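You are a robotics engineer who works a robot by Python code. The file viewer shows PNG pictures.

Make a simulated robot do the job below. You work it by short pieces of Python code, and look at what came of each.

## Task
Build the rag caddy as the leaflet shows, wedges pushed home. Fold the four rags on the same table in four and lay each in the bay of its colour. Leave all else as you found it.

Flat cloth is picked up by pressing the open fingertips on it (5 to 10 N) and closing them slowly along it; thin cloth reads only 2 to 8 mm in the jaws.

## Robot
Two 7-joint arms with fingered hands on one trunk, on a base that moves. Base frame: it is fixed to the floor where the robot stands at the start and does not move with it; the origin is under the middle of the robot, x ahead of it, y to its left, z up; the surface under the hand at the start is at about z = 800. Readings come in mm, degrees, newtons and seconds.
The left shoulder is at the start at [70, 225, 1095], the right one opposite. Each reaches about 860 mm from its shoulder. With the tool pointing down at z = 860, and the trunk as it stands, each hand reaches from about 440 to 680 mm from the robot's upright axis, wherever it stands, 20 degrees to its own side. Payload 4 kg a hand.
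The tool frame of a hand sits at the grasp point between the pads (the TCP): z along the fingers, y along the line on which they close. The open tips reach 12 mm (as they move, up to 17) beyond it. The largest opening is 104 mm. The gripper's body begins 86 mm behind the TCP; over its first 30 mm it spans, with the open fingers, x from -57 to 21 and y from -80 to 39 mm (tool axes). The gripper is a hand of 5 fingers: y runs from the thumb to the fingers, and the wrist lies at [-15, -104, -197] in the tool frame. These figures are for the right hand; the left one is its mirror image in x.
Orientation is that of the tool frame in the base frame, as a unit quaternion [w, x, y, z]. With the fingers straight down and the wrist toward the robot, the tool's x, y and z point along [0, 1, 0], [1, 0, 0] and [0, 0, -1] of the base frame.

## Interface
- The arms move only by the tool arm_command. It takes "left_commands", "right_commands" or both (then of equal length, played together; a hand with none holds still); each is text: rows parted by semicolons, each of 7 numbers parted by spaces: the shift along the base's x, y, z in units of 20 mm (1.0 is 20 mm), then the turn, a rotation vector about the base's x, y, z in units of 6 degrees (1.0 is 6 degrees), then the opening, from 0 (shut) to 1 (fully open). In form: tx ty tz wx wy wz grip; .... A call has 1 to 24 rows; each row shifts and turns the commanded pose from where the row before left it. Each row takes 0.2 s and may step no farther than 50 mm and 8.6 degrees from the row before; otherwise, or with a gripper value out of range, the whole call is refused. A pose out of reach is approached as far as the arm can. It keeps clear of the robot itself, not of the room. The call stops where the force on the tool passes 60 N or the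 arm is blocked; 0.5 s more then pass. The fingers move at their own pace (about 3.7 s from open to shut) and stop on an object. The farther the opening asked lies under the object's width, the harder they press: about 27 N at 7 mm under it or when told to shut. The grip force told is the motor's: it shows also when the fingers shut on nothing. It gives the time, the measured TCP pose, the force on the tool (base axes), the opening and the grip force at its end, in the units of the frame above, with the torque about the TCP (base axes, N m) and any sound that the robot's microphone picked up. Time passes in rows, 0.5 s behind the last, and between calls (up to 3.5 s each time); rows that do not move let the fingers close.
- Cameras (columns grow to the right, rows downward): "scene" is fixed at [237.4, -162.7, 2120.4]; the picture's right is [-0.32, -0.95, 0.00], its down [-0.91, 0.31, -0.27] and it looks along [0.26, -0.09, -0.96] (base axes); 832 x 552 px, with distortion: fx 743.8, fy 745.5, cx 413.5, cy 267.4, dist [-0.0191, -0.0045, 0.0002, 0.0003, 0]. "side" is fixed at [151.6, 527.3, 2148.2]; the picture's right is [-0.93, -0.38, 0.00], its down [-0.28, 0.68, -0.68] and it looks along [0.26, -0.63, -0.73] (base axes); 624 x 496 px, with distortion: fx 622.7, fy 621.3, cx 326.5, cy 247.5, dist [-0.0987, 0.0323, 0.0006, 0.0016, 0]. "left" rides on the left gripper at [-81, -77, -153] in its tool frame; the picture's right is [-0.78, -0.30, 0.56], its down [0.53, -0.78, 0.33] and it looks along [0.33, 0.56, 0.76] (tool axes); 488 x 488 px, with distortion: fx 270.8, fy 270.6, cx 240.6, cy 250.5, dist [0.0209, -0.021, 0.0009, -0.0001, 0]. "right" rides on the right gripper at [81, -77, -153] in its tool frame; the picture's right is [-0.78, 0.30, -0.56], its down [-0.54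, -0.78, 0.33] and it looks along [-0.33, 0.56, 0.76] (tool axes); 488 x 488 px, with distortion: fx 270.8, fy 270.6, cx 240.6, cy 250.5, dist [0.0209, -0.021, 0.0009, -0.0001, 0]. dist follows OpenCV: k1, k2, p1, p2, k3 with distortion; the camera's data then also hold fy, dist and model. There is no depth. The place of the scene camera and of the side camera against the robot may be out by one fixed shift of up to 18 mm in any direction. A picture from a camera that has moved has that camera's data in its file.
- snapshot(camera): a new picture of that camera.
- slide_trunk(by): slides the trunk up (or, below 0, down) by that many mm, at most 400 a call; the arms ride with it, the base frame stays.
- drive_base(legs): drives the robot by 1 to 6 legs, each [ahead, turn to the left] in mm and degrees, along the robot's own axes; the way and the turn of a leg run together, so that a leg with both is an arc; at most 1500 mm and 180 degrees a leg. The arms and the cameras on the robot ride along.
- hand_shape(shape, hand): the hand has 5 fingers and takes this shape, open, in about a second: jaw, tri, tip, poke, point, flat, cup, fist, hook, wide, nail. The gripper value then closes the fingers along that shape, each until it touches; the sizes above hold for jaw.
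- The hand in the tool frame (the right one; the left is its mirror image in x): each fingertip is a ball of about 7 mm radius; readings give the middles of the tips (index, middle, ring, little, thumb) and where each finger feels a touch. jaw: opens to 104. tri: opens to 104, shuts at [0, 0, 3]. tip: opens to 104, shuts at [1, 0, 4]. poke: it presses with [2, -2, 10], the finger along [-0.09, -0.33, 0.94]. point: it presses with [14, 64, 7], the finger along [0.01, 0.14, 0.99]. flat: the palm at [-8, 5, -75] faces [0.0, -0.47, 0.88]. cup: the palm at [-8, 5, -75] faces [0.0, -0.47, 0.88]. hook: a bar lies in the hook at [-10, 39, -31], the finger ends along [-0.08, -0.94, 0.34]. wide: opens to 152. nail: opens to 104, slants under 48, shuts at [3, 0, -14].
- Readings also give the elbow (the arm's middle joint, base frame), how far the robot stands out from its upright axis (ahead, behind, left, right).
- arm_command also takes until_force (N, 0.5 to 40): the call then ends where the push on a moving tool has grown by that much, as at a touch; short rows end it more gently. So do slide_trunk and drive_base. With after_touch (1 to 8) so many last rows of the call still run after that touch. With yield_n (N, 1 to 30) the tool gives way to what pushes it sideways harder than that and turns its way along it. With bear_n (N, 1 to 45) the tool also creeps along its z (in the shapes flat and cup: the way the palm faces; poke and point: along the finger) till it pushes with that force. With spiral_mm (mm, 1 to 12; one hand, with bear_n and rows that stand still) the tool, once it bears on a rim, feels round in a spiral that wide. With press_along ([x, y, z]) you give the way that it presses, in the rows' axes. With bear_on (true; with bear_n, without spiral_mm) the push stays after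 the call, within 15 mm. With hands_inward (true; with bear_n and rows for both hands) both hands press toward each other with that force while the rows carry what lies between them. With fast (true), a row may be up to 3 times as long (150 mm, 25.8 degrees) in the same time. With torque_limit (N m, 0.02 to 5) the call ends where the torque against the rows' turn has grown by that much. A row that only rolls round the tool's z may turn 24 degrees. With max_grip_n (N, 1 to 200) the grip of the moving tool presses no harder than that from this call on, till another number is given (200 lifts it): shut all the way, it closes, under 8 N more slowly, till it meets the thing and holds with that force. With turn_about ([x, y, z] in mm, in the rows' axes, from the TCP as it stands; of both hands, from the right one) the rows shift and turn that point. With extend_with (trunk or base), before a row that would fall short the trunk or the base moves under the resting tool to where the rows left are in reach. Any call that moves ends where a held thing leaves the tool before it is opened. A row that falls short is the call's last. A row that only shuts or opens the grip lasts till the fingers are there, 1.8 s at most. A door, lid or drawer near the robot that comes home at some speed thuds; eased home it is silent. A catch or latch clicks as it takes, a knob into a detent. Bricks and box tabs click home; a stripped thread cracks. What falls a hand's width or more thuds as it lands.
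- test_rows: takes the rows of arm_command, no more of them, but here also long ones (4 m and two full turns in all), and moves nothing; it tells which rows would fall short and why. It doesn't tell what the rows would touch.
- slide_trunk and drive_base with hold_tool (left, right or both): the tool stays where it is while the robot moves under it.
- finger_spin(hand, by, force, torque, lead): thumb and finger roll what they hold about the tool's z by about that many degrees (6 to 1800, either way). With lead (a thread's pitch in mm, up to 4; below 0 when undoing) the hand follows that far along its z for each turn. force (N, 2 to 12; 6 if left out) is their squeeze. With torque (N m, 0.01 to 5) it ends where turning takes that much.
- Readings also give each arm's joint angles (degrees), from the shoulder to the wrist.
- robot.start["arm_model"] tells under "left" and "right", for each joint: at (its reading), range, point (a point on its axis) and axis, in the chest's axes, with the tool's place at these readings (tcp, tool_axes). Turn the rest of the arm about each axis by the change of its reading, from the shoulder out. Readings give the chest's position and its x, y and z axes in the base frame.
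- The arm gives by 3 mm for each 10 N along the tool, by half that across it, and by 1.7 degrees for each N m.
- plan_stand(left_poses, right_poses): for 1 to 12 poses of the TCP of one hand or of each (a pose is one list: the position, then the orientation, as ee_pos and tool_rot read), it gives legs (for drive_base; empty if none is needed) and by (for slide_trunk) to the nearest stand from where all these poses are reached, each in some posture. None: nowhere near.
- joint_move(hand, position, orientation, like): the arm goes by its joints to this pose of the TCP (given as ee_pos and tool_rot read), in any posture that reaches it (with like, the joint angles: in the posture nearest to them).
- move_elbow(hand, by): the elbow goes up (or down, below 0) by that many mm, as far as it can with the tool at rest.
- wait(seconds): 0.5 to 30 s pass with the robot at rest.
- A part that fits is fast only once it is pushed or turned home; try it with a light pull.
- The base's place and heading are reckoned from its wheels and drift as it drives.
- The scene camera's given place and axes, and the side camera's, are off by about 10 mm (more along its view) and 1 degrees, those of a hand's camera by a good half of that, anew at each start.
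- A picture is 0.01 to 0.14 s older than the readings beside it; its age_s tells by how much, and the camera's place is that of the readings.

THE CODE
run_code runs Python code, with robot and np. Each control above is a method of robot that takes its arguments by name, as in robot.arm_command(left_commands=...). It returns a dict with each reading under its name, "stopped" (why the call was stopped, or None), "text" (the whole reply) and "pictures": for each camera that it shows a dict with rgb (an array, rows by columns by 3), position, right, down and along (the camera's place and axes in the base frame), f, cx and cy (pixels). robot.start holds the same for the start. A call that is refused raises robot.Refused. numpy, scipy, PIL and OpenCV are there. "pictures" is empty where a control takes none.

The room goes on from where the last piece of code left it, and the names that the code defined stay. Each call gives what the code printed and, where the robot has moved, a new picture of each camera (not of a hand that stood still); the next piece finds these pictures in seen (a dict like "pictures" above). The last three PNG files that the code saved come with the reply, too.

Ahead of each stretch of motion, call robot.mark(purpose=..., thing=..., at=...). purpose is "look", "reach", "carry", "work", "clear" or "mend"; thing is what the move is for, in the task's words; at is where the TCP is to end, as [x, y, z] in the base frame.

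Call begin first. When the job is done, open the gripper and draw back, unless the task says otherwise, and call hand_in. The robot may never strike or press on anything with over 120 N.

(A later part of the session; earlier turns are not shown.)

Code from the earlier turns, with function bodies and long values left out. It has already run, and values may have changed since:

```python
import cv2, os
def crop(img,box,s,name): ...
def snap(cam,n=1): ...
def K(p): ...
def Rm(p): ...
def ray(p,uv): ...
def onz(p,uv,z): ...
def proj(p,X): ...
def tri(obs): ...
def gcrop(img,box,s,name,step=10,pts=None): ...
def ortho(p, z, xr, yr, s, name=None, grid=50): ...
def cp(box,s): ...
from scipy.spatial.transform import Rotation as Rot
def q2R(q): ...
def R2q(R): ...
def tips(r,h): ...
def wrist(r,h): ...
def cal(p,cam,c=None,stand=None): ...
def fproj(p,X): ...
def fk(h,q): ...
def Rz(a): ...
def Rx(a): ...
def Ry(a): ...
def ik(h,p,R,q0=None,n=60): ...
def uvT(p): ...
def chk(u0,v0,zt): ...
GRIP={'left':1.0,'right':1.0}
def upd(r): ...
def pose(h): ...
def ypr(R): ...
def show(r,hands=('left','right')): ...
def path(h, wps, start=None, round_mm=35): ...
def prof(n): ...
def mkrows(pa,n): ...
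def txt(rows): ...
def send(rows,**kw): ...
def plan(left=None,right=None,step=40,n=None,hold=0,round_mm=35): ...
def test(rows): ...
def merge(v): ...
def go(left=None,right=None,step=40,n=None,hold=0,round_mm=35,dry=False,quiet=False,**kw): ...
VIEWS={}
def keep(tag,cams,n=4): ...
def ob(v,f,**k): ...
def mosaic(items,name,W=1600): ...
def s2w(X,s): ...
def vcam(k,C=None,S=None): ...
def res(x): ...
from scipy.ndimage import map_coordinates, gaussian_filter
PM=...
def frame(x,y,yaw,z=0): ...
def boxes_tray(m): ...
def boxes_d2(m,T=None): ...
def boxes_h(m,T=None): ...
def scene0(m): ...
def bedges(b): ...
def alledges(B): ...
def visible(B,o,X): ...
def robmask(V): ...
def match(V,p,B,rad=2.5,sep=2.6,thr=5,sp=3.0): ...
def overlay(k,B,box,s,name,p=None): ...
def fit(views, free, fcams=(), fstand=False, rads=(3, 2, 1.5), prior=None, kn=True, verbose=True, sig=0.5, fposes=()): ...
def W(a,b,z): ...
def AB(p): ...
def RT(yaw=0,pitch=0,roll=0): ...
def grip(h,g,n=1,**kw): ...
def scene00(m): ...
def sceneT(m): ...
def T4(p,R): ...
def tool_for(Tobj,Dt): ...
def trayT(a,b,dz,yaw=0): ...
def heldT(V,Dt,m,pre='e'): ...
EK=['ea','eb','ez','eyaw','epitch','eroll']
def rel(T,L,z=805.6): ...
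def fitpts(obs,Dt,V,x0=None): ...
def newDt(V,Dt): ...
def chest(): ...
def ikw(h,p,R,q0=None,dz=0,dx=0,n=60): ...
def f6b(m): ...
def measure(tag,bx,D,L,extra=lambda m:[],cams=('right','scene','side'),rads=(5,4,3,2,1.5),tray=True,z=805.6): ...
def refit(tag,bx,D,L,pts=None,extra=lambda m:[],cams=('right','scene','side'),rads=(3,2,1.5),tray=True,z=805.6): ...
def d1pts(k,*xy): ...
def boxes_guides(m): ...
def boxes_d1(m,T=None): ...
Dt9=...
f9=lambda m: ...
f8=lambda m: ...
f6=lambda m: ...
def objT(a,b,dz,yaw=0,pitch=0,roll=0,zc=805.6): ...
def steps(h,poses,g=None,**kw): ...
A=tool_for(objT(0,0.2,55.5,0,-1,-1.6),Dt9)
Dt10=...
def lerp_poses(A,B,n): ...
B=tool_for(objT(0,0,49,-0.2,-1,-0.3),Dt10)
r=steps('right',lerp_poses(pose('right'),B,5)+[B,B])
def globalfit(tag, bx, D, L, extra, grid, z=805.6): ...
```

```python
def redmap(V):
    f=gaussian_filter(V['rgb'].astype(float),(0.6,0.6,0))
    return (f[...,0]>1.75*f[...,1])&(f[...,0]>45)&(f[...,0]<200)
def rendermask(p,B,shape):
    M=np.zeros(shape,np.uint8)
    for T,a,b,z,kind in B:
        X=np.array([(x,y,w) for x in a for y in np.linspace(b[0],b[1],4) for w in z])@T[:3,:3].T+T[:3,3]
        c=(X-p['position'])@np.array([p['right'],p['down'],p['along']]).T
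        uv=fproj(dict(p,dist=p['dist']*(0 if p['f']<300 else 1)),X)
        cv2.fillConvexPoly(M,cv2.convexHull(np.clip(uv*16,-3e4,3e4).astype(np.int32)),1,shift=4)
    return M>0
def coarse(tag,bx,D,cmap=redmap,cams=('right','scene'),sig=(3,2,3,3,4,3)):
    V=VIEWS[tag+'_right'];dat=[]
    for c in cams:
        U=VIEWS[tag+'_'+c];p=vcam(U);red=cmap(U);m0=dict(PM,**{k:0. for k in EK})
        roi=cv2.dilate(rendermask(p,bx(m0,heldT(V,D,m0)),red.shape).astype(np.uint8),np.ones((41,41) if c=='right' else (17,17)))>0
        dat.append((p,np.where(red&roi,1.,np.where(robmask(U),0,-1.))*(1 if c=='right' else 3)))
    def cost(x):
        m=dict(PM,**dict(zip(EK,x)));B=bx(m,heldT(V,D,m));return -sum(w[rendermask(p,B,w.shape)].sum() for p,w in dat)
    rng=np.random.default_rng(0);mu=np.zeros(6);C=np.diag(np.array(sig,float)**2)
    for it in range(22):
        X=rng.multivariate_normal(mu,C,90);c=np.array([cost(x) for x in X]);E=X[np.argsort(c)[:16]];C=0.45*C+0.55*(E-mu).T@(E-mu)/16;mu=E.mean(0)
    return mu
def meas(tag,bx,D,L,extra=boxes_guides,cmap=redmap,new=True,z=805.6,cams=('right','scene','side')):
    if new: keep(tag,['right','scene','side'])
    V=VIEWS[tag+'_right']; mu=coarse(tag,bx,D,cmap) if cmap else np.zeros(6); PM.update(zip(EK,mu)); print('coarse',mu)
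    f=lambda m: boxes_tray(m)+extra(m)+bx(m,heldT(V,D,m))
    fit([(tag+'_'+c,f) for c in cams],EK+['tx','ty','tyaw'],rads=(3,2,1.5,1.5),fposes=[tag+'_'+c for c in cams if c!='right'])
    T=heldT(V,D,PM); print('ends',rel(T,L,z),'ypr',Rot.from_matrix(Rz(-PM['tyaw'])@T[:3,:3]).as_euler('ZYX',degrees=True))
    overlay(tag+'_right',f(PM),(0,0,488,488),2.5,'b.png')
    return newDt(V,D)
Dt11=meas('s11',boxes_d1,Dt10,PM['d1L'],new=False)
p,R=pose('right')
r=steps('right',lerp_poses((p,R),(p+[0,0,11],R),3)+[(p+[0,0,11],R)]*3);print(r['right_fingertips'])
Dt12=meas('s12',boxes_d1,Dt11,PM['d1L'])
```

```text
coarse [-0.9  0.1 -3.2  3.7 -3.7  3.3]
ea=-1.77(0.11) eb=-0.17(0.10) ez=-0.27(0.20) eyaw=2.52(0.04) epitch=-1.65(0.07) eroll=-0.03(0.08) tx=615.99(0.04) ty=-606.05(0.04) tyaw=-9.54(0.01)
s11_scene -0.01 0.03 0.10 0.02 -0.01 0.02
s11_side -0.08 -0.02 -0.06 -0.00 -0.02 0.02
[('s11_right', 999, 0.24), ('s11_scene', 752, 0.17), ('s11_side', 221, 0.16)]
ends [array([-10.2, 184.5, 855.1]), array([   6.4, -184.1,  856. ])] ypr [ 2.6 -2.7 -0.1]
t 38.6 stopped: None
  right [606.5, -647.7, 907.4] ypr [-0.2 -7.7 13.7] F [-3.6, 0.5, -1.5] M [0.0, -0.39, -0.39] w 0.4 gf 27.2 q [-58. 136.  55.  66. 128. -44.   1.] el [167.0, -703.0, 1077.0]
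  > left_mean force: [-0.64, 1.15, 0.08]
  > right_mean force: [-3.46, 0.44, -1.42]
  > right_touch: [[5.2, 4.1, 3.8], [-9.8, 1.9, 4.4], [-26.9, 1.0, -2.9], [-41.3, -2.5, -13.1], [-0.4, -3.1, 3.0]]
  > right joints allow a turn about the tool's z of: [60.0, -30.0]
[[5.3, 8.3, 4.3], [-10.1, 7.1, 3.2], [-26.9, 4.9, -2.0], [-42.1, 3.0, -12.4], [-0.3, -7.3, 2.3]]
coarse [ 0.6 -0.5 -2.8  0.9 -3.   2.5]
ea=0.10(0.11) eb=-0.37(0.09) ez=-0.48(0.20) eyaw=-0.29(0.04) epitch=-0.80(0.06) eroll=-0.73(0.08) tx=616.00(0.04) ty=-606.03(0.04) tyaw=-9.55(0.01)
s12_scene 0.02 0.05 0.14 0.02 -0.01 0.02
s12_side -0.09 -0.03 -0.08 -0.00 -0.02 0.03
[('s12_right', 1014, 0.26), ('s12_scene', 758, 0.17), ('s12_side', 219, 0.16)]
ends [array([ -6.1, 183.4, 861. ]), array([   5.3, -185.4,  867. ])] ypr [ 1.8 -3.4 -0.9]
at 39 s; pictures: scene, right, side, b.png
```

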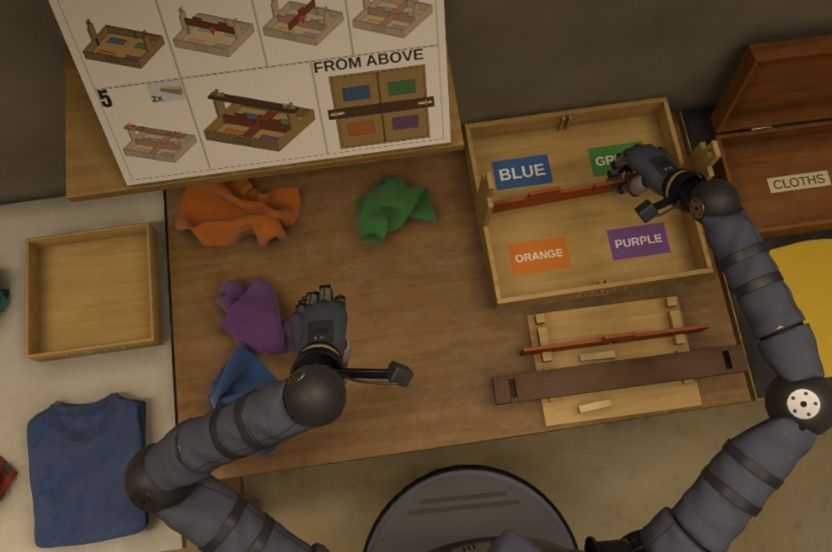

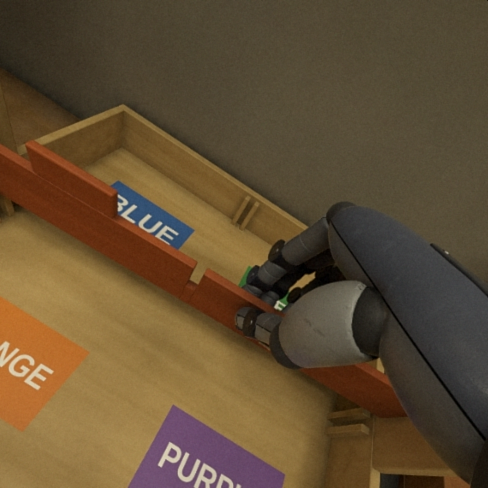

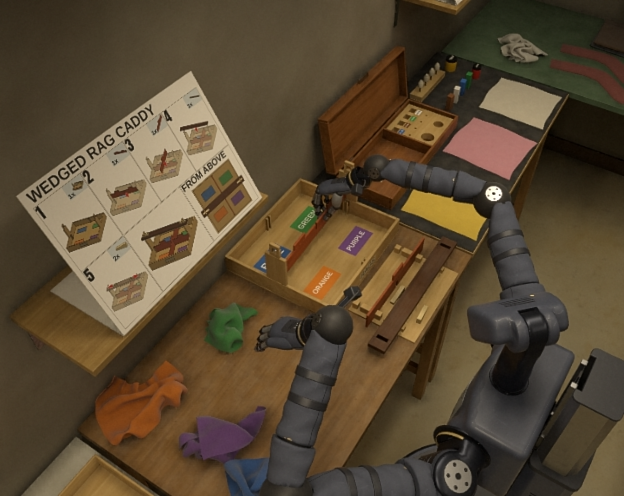

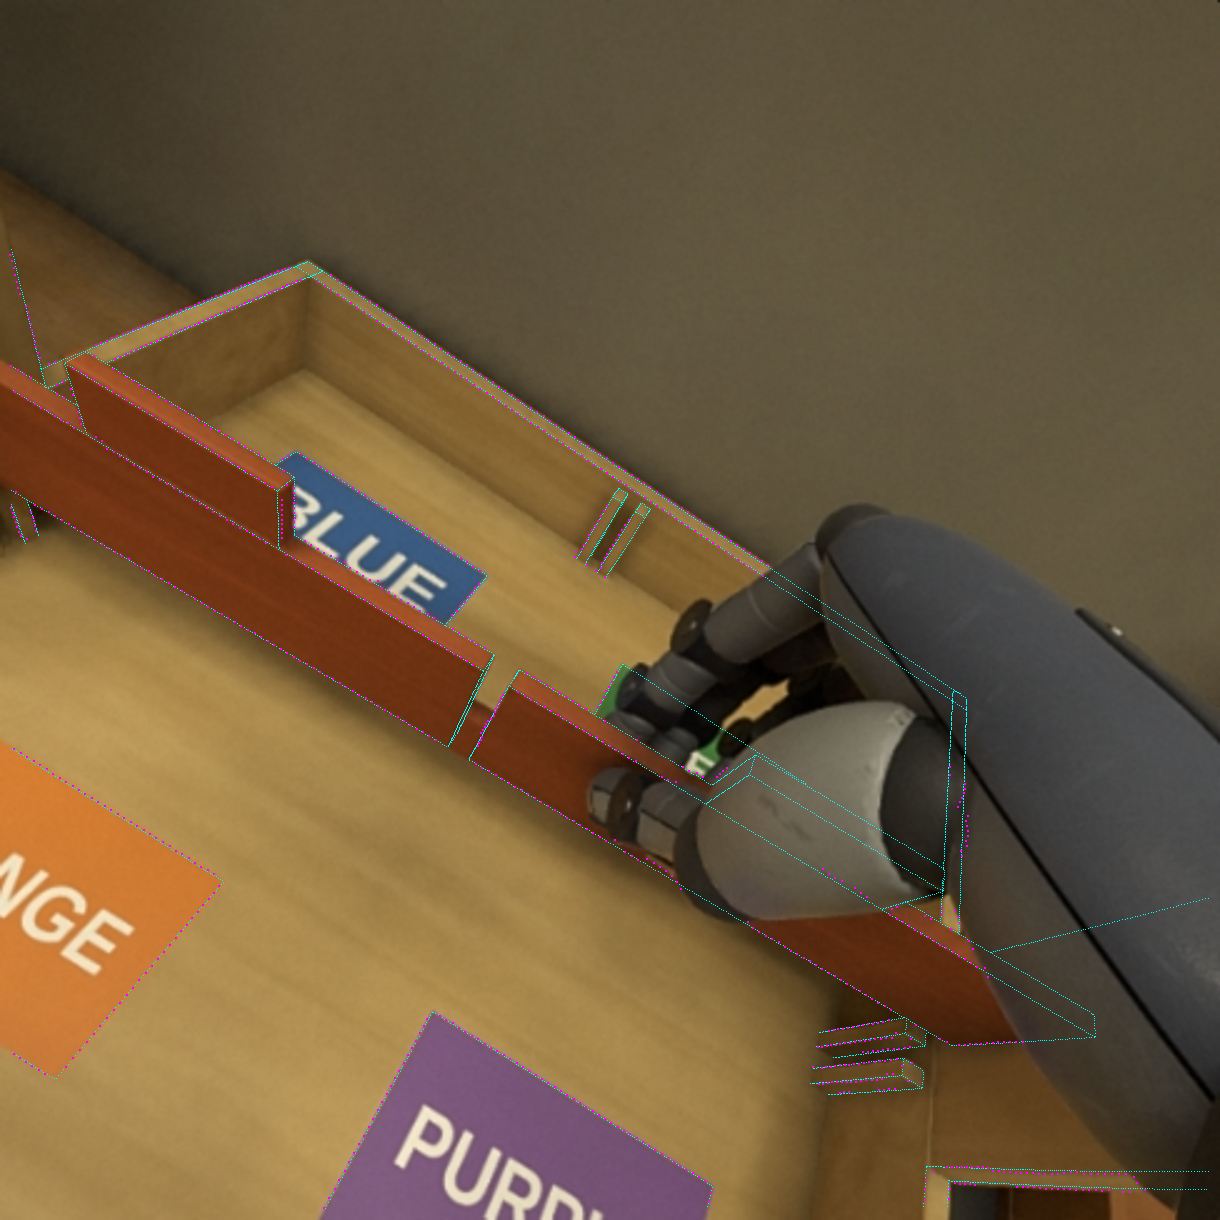

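```python
B=tool_for(objT(0,0,57.5,0,-0.5,-0.7),Dt12)
r=steps('right',lerp_poses(pose('right'),B,3)+[B]*3);print(r['right_fingertips'])
Dt13=meas('s13',boxes_d1,Dt12,PM['d1L'])
```

```text
t 39.9 stopped: None
  right [607.6, -646.8, 906.9] ypr [-1.9 -5.  14.6] F [-1.8, -0.6, -1.9] M [0.08, -0.1, 0.0] w 0.4 gf 27.2 q [-59. 138.  55.  63. 129. -47.   2.] el [175.0, -696.0, 1080.0]
  > left_mean force: [-0.66, 1.14, 0.1]
  > right_mean force: [-1.13, -0.07, -2.11]
  > right_touch: [[5.8, 3.2, 4.0], [-9.5, 1.9, 4.6], [-25.0, -0.1, -3.7], [-42.4, -1.7, -12.8], [-1.4, -2.8, 3.1]]
  > right joints allow a turn about the tool's z of: [60.0, -30.0]
[[5.3, 8.3, 4.3], [-10.1, 7.1, 3.2], [-28.1, 4.5, -2.9], [-42.4, 2.7, -12.8], [-0.3, -7.3, 2.3]]
coarse [ 1.2 -0.3 -4.3  1.8 -2.2  3.5]
ea=-0.11(0.10) eb=-0.15(0.10) ez=-0.38(0.19) eyaw=0.17(0.04) epitch=-0.20(0.06) eroll=-0.56(0.08) tx=615.86(0.04) ty=-606.10(0.04) tyaw=-9.57(0.01)
s13_scene 0.03 0.09 0.15 0.02 -0.01 0.04
s13_side -0.09 -0.03 -0.07 -0.00 -0.01 0.03
[('s13_right', 986, 0.24), ('s13_scene', 743, 0.17), ('s13_side', 216, 0.16)]
ends [array([ -1.6, 184.5, 860.3]), array([   1. , -184.4,  866.6])] ypr [ 0.4 -0.8 -1. ]
at 40 s; pictures: scene, side, b.png
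```

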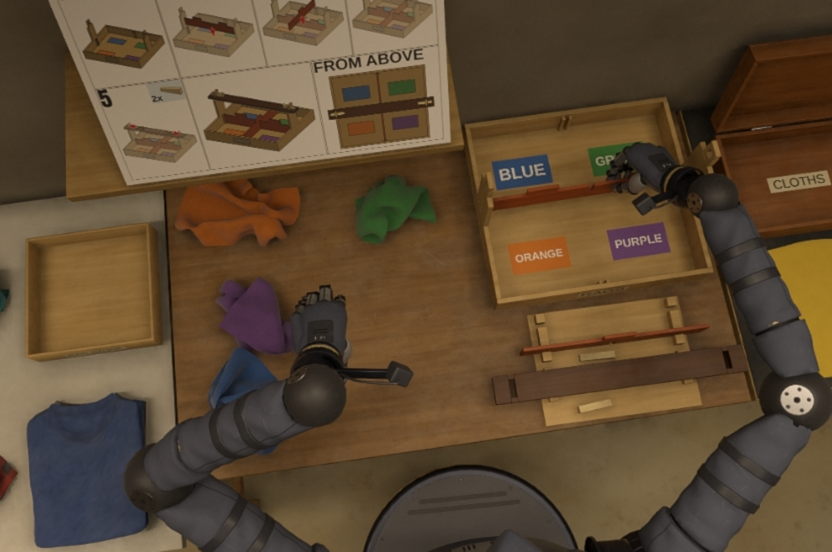

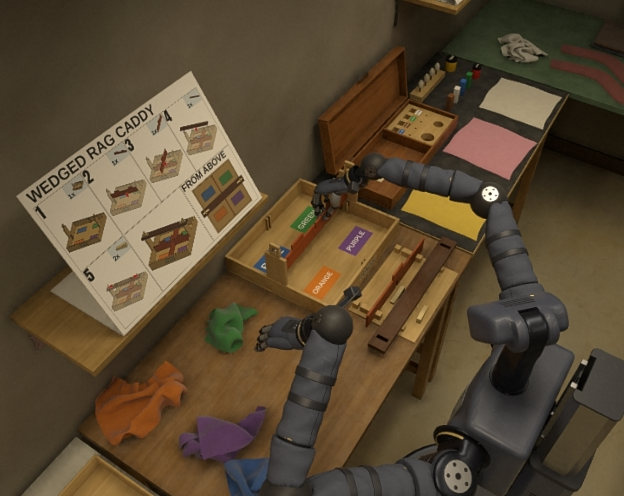

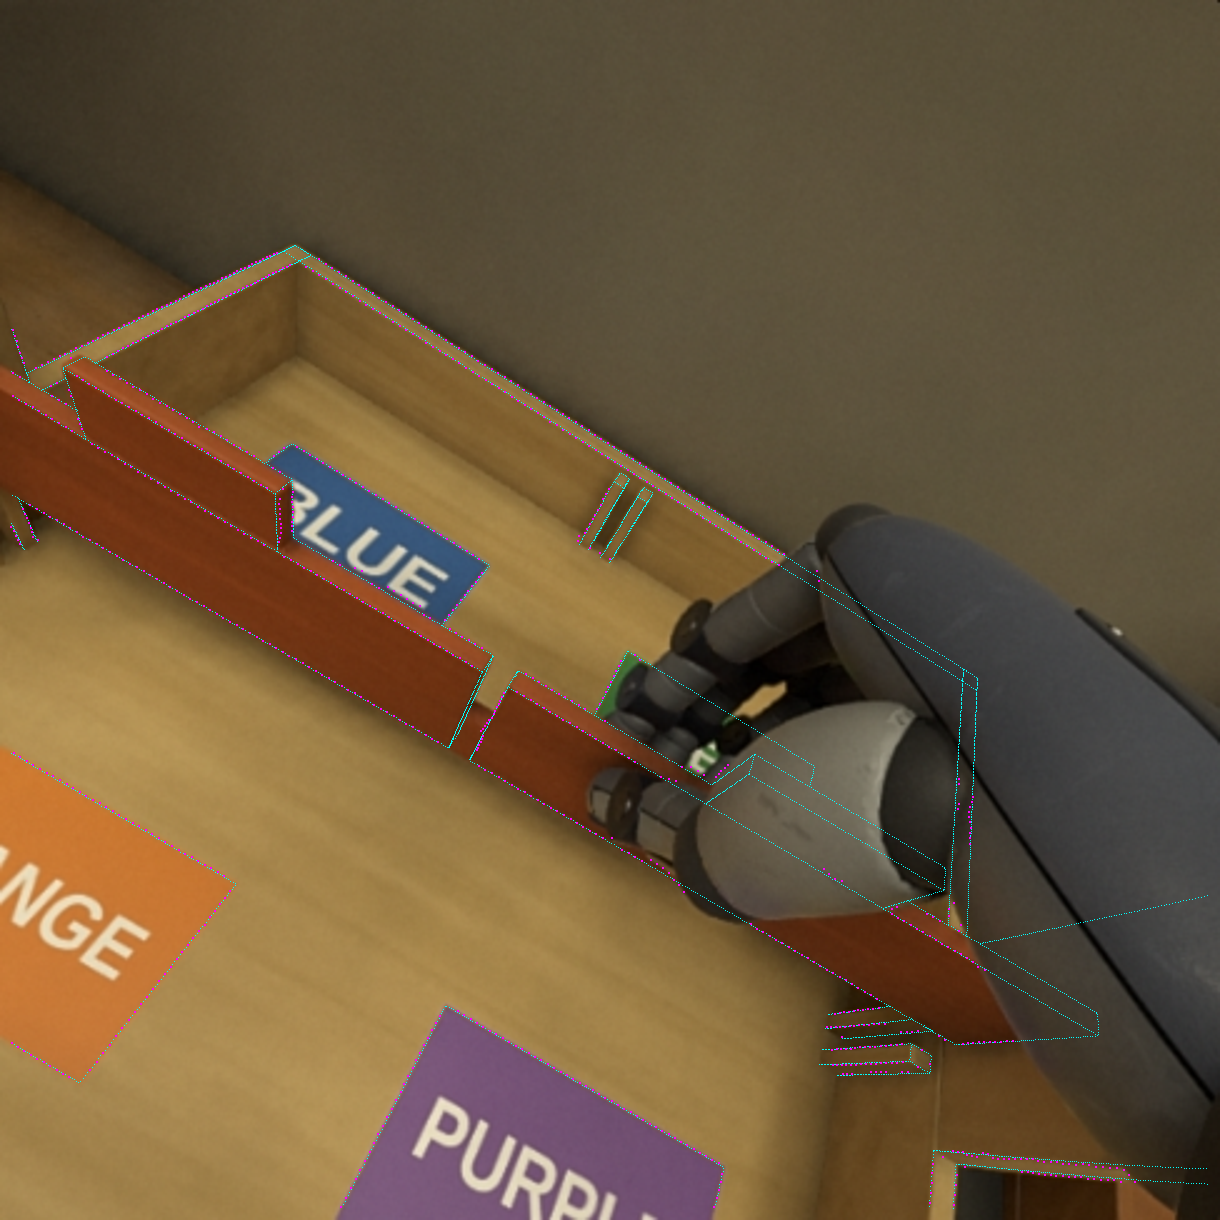

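```python
def dW(a,b,z): return Rz(PM['tyaw'])@np.array([a,b,z],float)
def nudge(h,a=0,b=0,z=0,yaw=0,pitch=0,roll=0,n=2,hold=2,**kw):
    p,R=pose(h);Z=Rz(PM['tyaw']);B=(p+dW(a,b,z),Z@Rz(yaw)@Ry(pitch)@Rx(roll)@Z.T@R)
    return steps(h,lerp_poses((p,R),B,n)+[B]*hold,**kw)
r=nudge('right',a=1.2,z=-3.5,yaw=-0.15)
Dt14=meas('s14',boxes_d1,Dt13,PM['d1L'])
```

```text
t 40.8 stopped: None
  right [609.3, -647.5, 903.1] ypr [-1.8 -5.  14.5] F [-1.3, -1.1, -2.8] M [0.24, -0.17, 0.17] w 0.4 gf 27.0 q [-59. 138.  55.  63. 129. -46.   2.] el [176.0, -696.0, 1078.0]
  > left_mean force: [-0.7, 1.13, 0.08]
  > right_mean force: [-1.34, -0.98, -2.68]
  > right_touch: [[5.1, 3.6, 4.2], [-9.8, 2.1, 4.2], [-25.8, -0.6, -3.2], [-40.9, -1.7, -13.2], [-1.0, -3.5, 2.4]]
  > right joints allow a turn about the tool's z of: [60.0, -30.0]
coarse [ 1.5 -0.4 -4.   2.  -2.   5. ]
ea=0.74(0.14) eb=-0.22(0.13) ez=-1.18(0.27) eyaw=-0.11(0.05) epitch=0.28(0.08) eroll=0.04(0.10) tx=615.95(0.04) ty=-606.16(0.04) tyaw=-9.56(0.01)
s14_scene 0.00 -0.09 0.07 0.02 -0.01 0.04
s14_side -0.09 -0.05 -0.05 -0.00 -0.01 0.04
[('s14_right', 996, 0.25), ('s14_scene', 736, 0.17), ('s14_side', 214, 0.17)]
ends [array([  0.8, 183.9, 855.4]), array([   3.2, -185. ,  861.5])] ypr [ 0.4 -0.6 -0.9]
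at 41 s; pictures: scene, right, side, b.png
```

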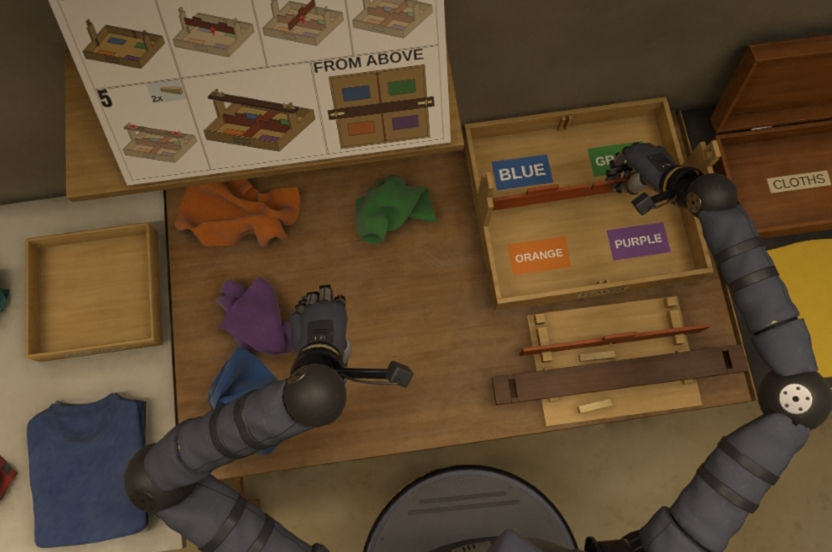

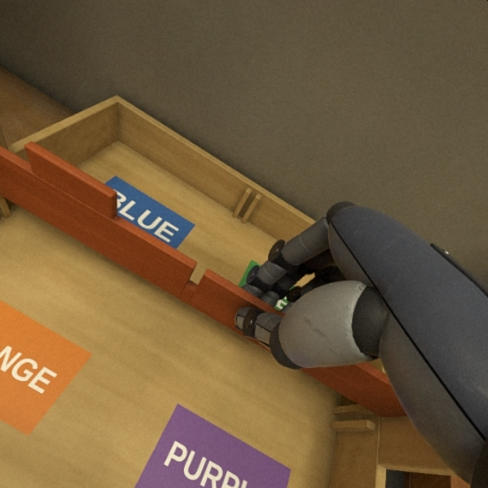

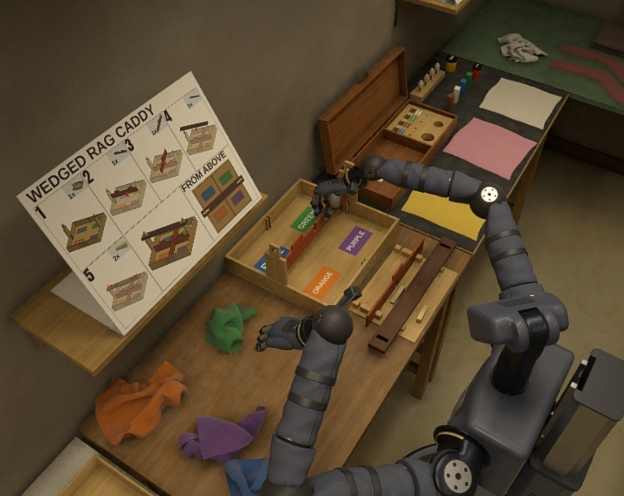

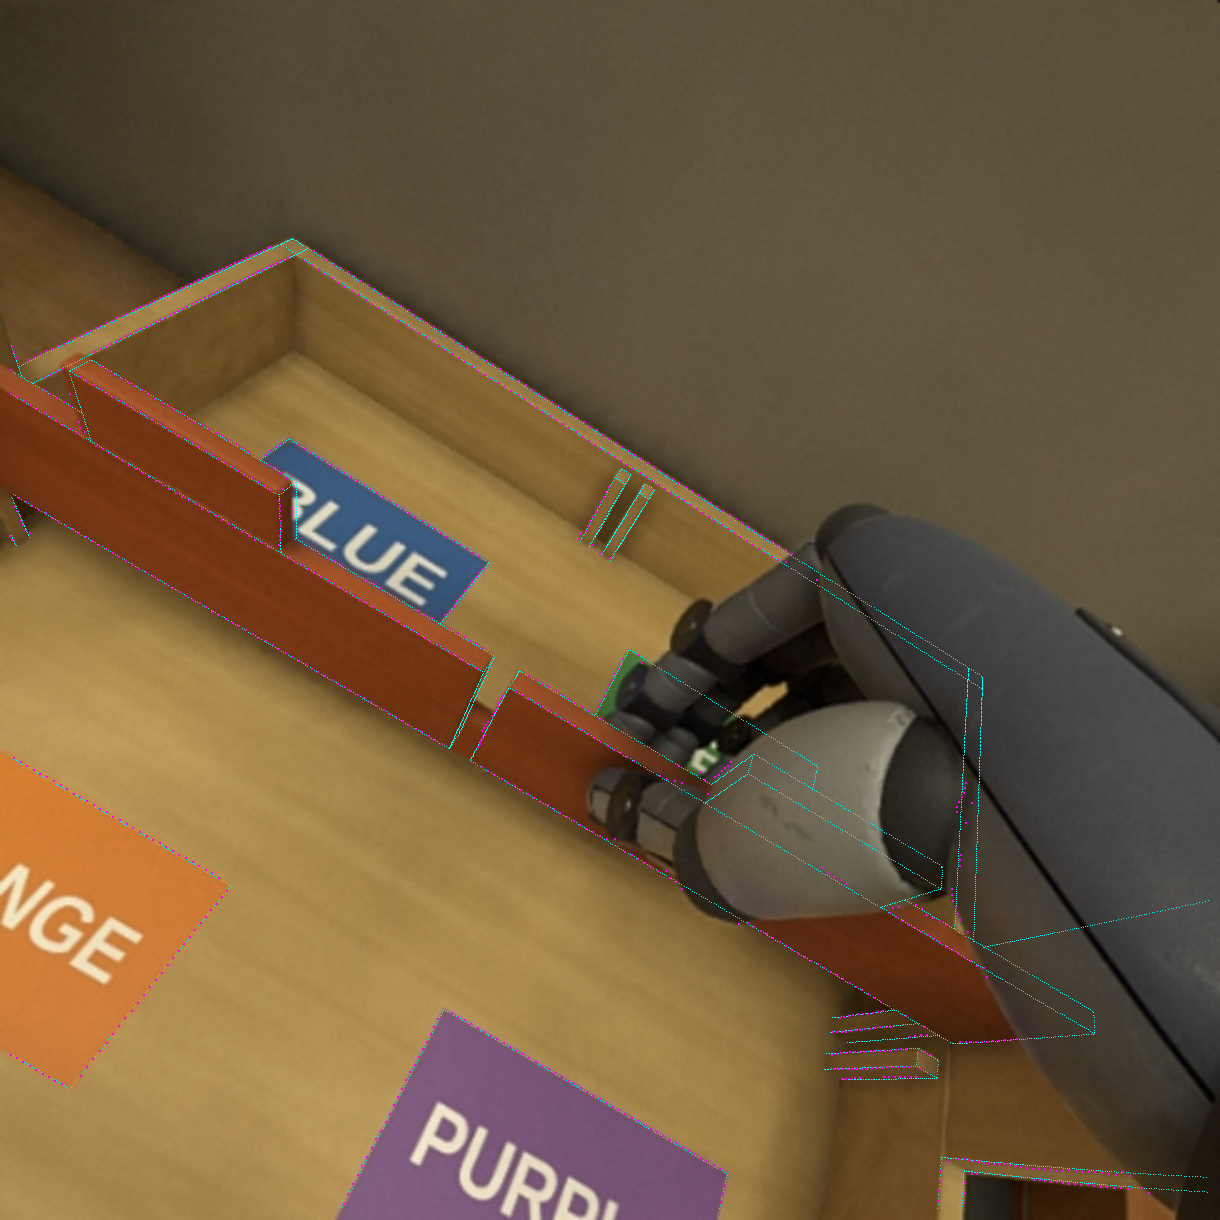

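```python
def meas(tag,bx,D,L,extra=boxes_guides,cmap=redmap,new=True,z=805.6,cams=('right','scene','side')):
    if new: keep(tag,['right','scene','side'])
    V=VIEWS[tag+'_right']; f=lambda m: boxes_tray(m)+extra(m)+bx(m,heldT(V,D,m)); best=None
    for mu in [np.zeros(6)]+([coarse(tag,bx,D,cmap)] if cmap else []):
        PM.update(zip(EK,mu))
        fit([(tag+'_'+c,f) for c in cams],EK+['tx','ty','tyaw'],rads=(4,3,3,2,2,1.5),fposes=[tag+'_'+c for c in cams if c!='right'],verbose=False)
        B=bx(PM,heldT(V,D,PM));p=vcam(V);idx,ts,uv,nr,_=match(V,p,B,1.5);E=alledges(B);X=E[idx,0]*(1-ts[:,None])+E[idx,1]*ts[:,None]
        sc=np.exp(-(((fproj(p,X)-uv)*nr).sum(1)/0.5)**2).sum()
        T=heldT(V,D,PM); print('score %.0f'%sc,np.array([PM[k] for k in EK]),'ends',rel(T,L,z),'ypr',Rot.from_matrix(Rz(-PM['tyaw'])@T[:3,:3]).as_euler('ZYX',degrees=True),'tray %.2f %.2f %.2f'%(PM['tx'],PM['ty'],PM['tyaw']))
        if best is None or sc>best[0]: best=(sc,dict(PM))
    PM.update(best[1])
    overlay(tag+'_right',f(PM),(0,0,488,488),2.5,'b.png')
    return newDt(V,D)
r=nudge('right',a=-0.4,z=-5,n=3)
Dt15=meas('s15',boxes_d1,Dt13,PM['d1L'])
```

```text
t 42.1 stopped: None
  right [608.8, -647.2, 897.9] ypr [-1.8 -5.  14.5] F [-2.4, -1.1, -1.0] M [0.04, -0.07, 0.04] w 0.4 gf 26.8 q [-60. 138.  55.  63. 129. -46.   2.] el [176.0, -697.0, 1076.0]
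  > left_mean force: [-0.9, 1.21, -0.01]
  > right_mean force: [-2.06, -1.35, -1.16]
  > right_touch: [[4.5, 3.5, 4.4], [-10.7, 1.6, 3.9], [-25.6, -0.1, -2.2], [-40.5, -1.3, -12.7], [-0.8, -3.0, 2.8]]
  > right joints allow a turn about the tool's z of: [60.0, -30.0]
score 339 [ 0.1  0.1  0.3 -0.3 -0.1  0.2] ends [array([  0.2, 184.4, 852.2]), array([   1.6, -184.5,  857.1])] ypr [ 0.2 -0.9 -0.8] tray 615.97 -606.03 -9.56
score 339 [ 0.1  0.1  0.3 -0.3 -0.1  0.2] ends [array([  0.2, 184.4, 852.2]), array([   1.6, -184.5,  857.1])] ypr [ 0.2 -0.9 -0.8] tray 615.97 -606.03 -9.56
at 42 s; pictures: scene, right, side, b.png
```

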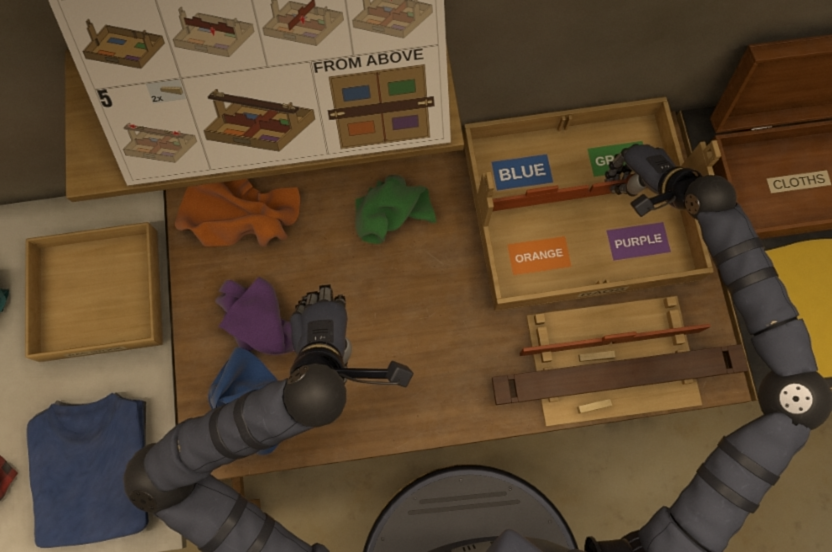

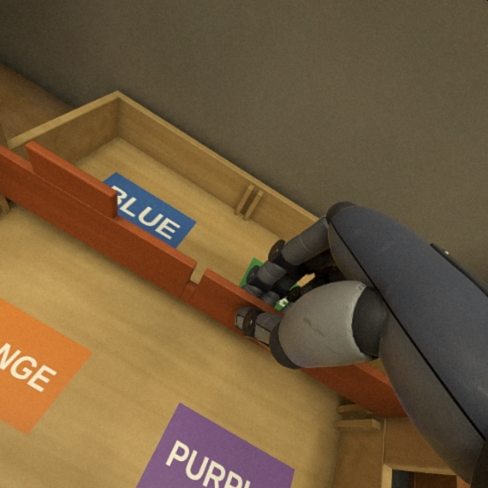

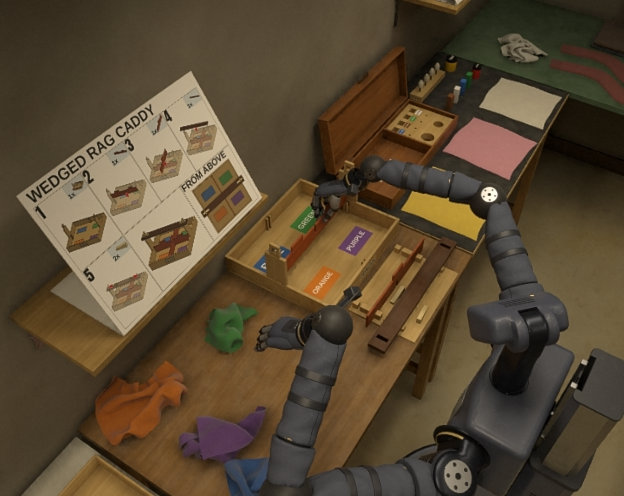

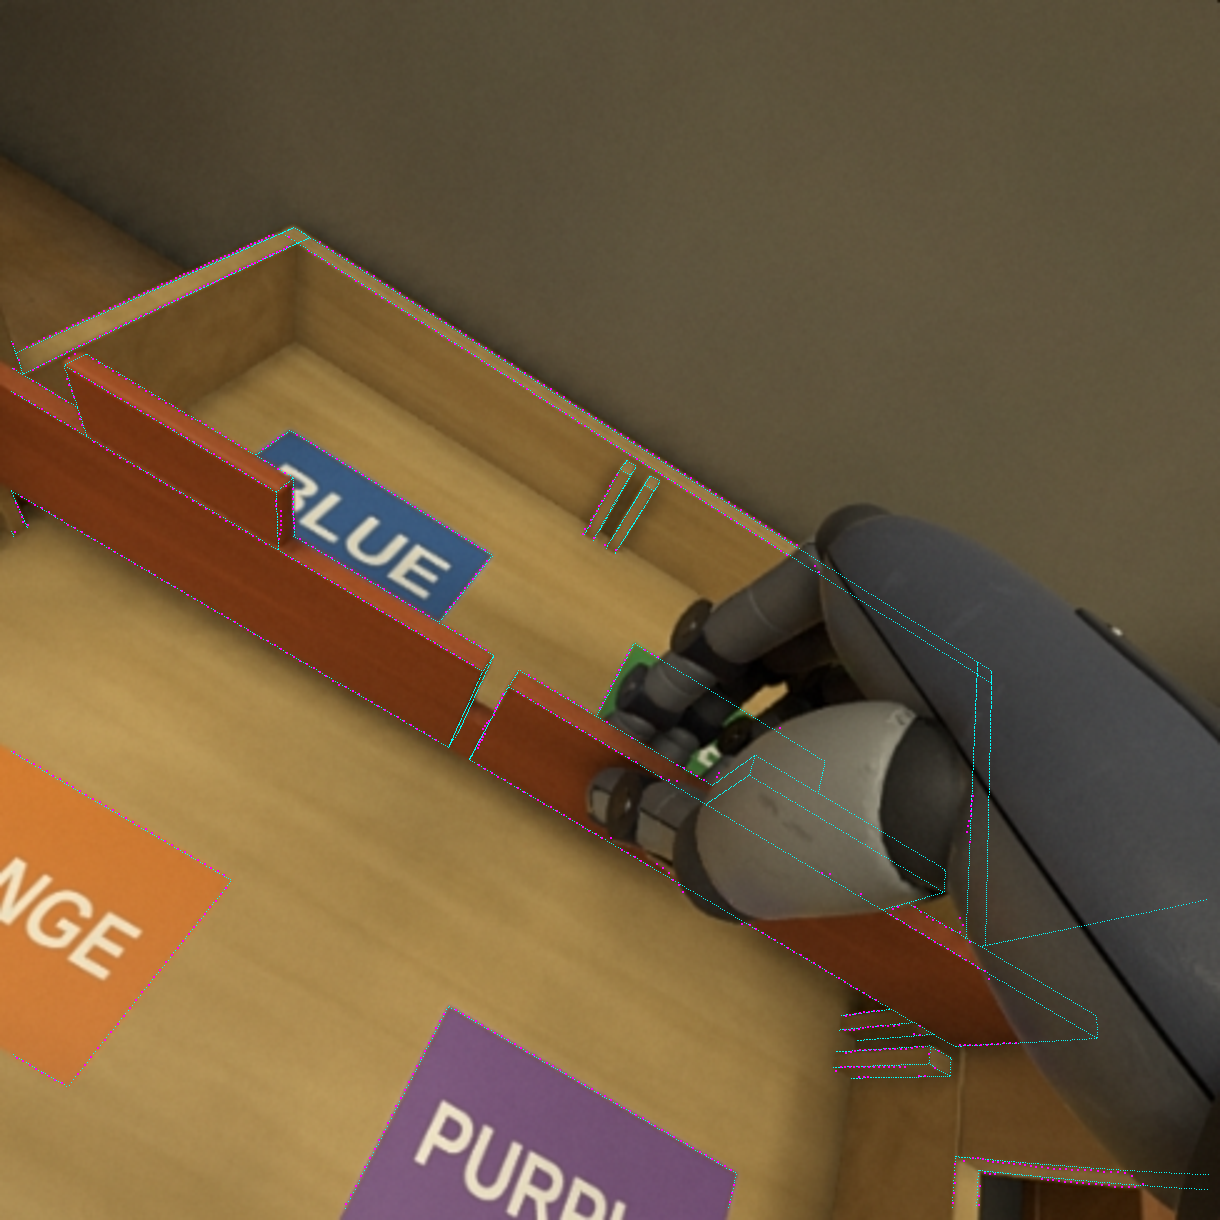

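```python
p,R=pose('right');R2=Rz(-0.2)@R;p1=p+dW(-1.2,0,0);p2=p1+dW(0,0,-9)
r=steps('right',[(p1,R2)]*2+lerp_poses((p1,R2),(p2,R2),4)+[(p2,R2)]*2)
Dt16=meas('s16',boxes_d1,Dt15,PM['d1L'],cmap=None)
```

```text
t 43.8 stopped: None
  right [607.3, -646.7, 889.4] ypr [-2.3 -4.9 14.4] F [-1.9, -0.4, -2.3] M [0.1, -0.3, 0.03] w 0.0 gf 27.3 q [-60. 138.  54.  65. 128. -44.   3.] el [174.0, -699.0, 1075.0]
  > left_mean force: [-1.39, 1.33, 0.26]
  > right_mean force: [-1.92, -0.38, -2.48]
  > right_touch: [[4.4, 4.3, 3.7], [-9.5, 2.4, 4.2], [-26.9, -0.1, -2.7], [-41.0, -2.7, -12.7], [-1.6, -3.4, 3.0]]
  > right joints allow a turn about the tool's z of: [60.0, -30.0]
score 330 [-0.1  0.2  0.5  0.2  0.2  0.9] ends [array([ -0.1, 185.2, 846.6]), array([  -0.8, -183.8,  846.6])] ypr [-0.1 -0.7 -0. ] tray 615.91 -605.98 -9.53
at 44 s; pictures: scene, right, side, b.png
```

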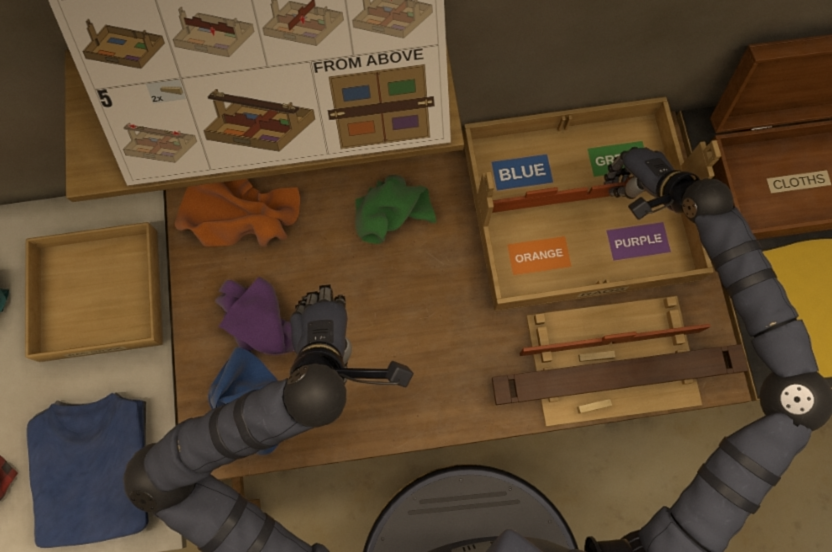

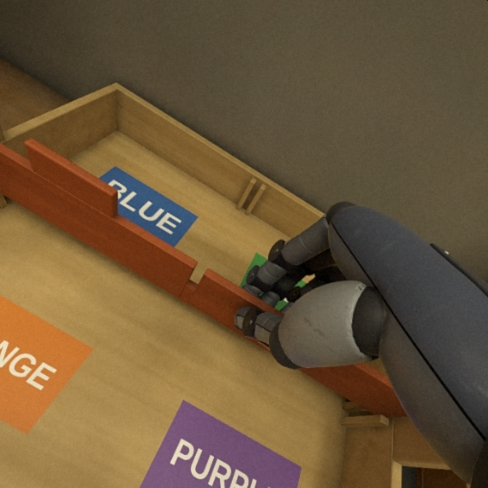

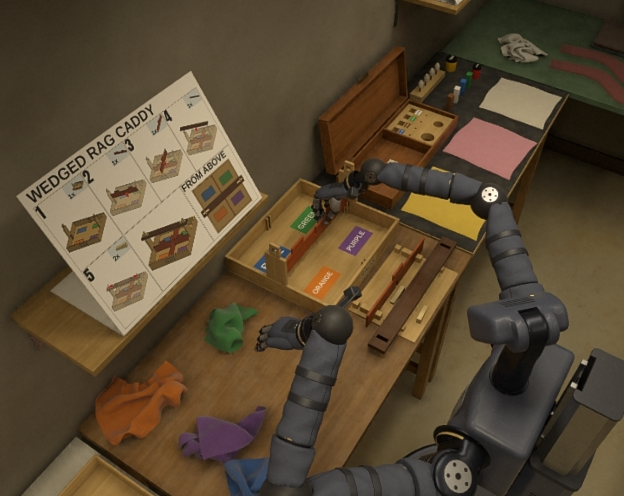

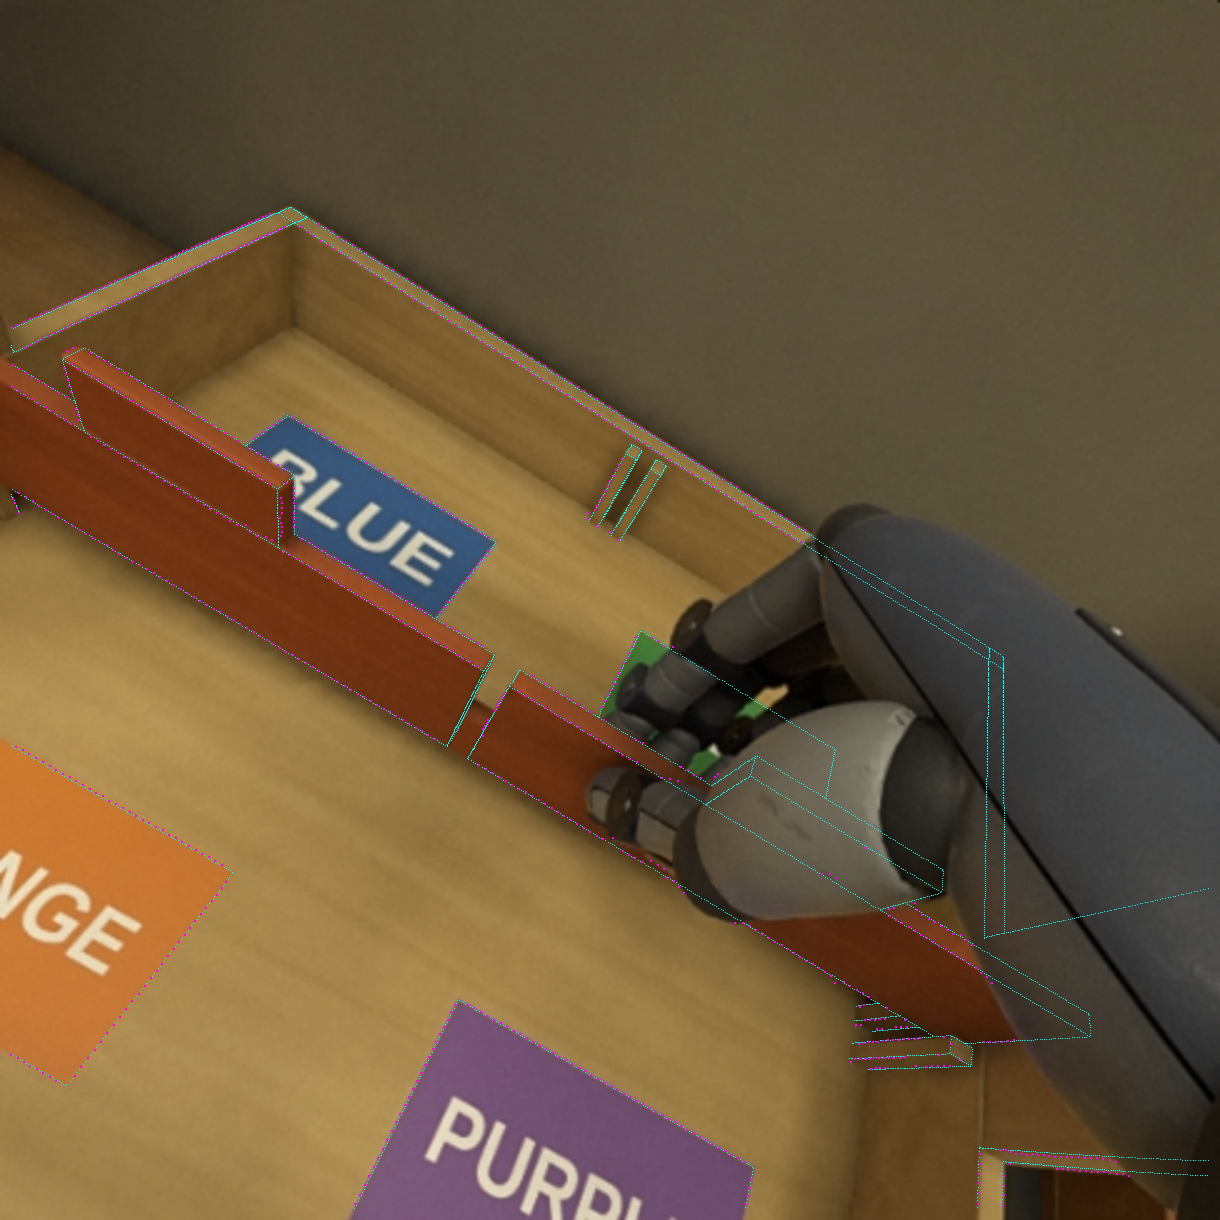

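```python
robot.mark(purpose='work',thing='long divider',at=list(tool_for(trayT(0,0,0),Dt16)[0]))
p,R=pose('right');B=(p+dW(0.3,-0.7,-47),R)
r=steps('right',lerp_poses((p,R),B,12),until_force=12)
Dt17=meas('s17',boxes_d1,Dt16,PM['d1L'],cmap=redmap)
```

```text
t 46.6 stopped: None
  right [608.0, -648.1, 848.1] ypr [-2.3 -5.3 14.5] F [-3.6, -0.7, 7.5] M [0.07, -0.08, 0.06] w 0.0 gf 27.2 q [-63. 136.  53.  67. 127. -39.   3.] el [176.0, -705.0, 1058.0]
  > right_touch: [[4.1, 4.4, 3.9], [-9.9, 1.9, 3.9], [-27.4, 0.3, -1.7], [-41.0, -1.6, -13.3], [-0.1, -3.0, 2.6]]
  > right joints allow a turn about the tool's z of: [60.0, -20.0]
score 340 [-0.2  0.   0.5  0.1  0.9 -0.1] ends [array([  0.5, 184.2, 806. ]), array([  -0.2, -184.7,  805.7])] ypr [-0.1 -0.2  0. ] tray 615.89 -606.16 -9.51
score 341 [-0.2  0.   0.5  0.1  0.9 -0.1] ends [array([  0.5, 184.2, 806. ]), array([  -0.2, -184.8,  805.8])] ypr [-0.1 -0.2  0. ] tray 615.89 -606.16 -9.51
at 47 s; pictures: scene, right, side, b.png
```

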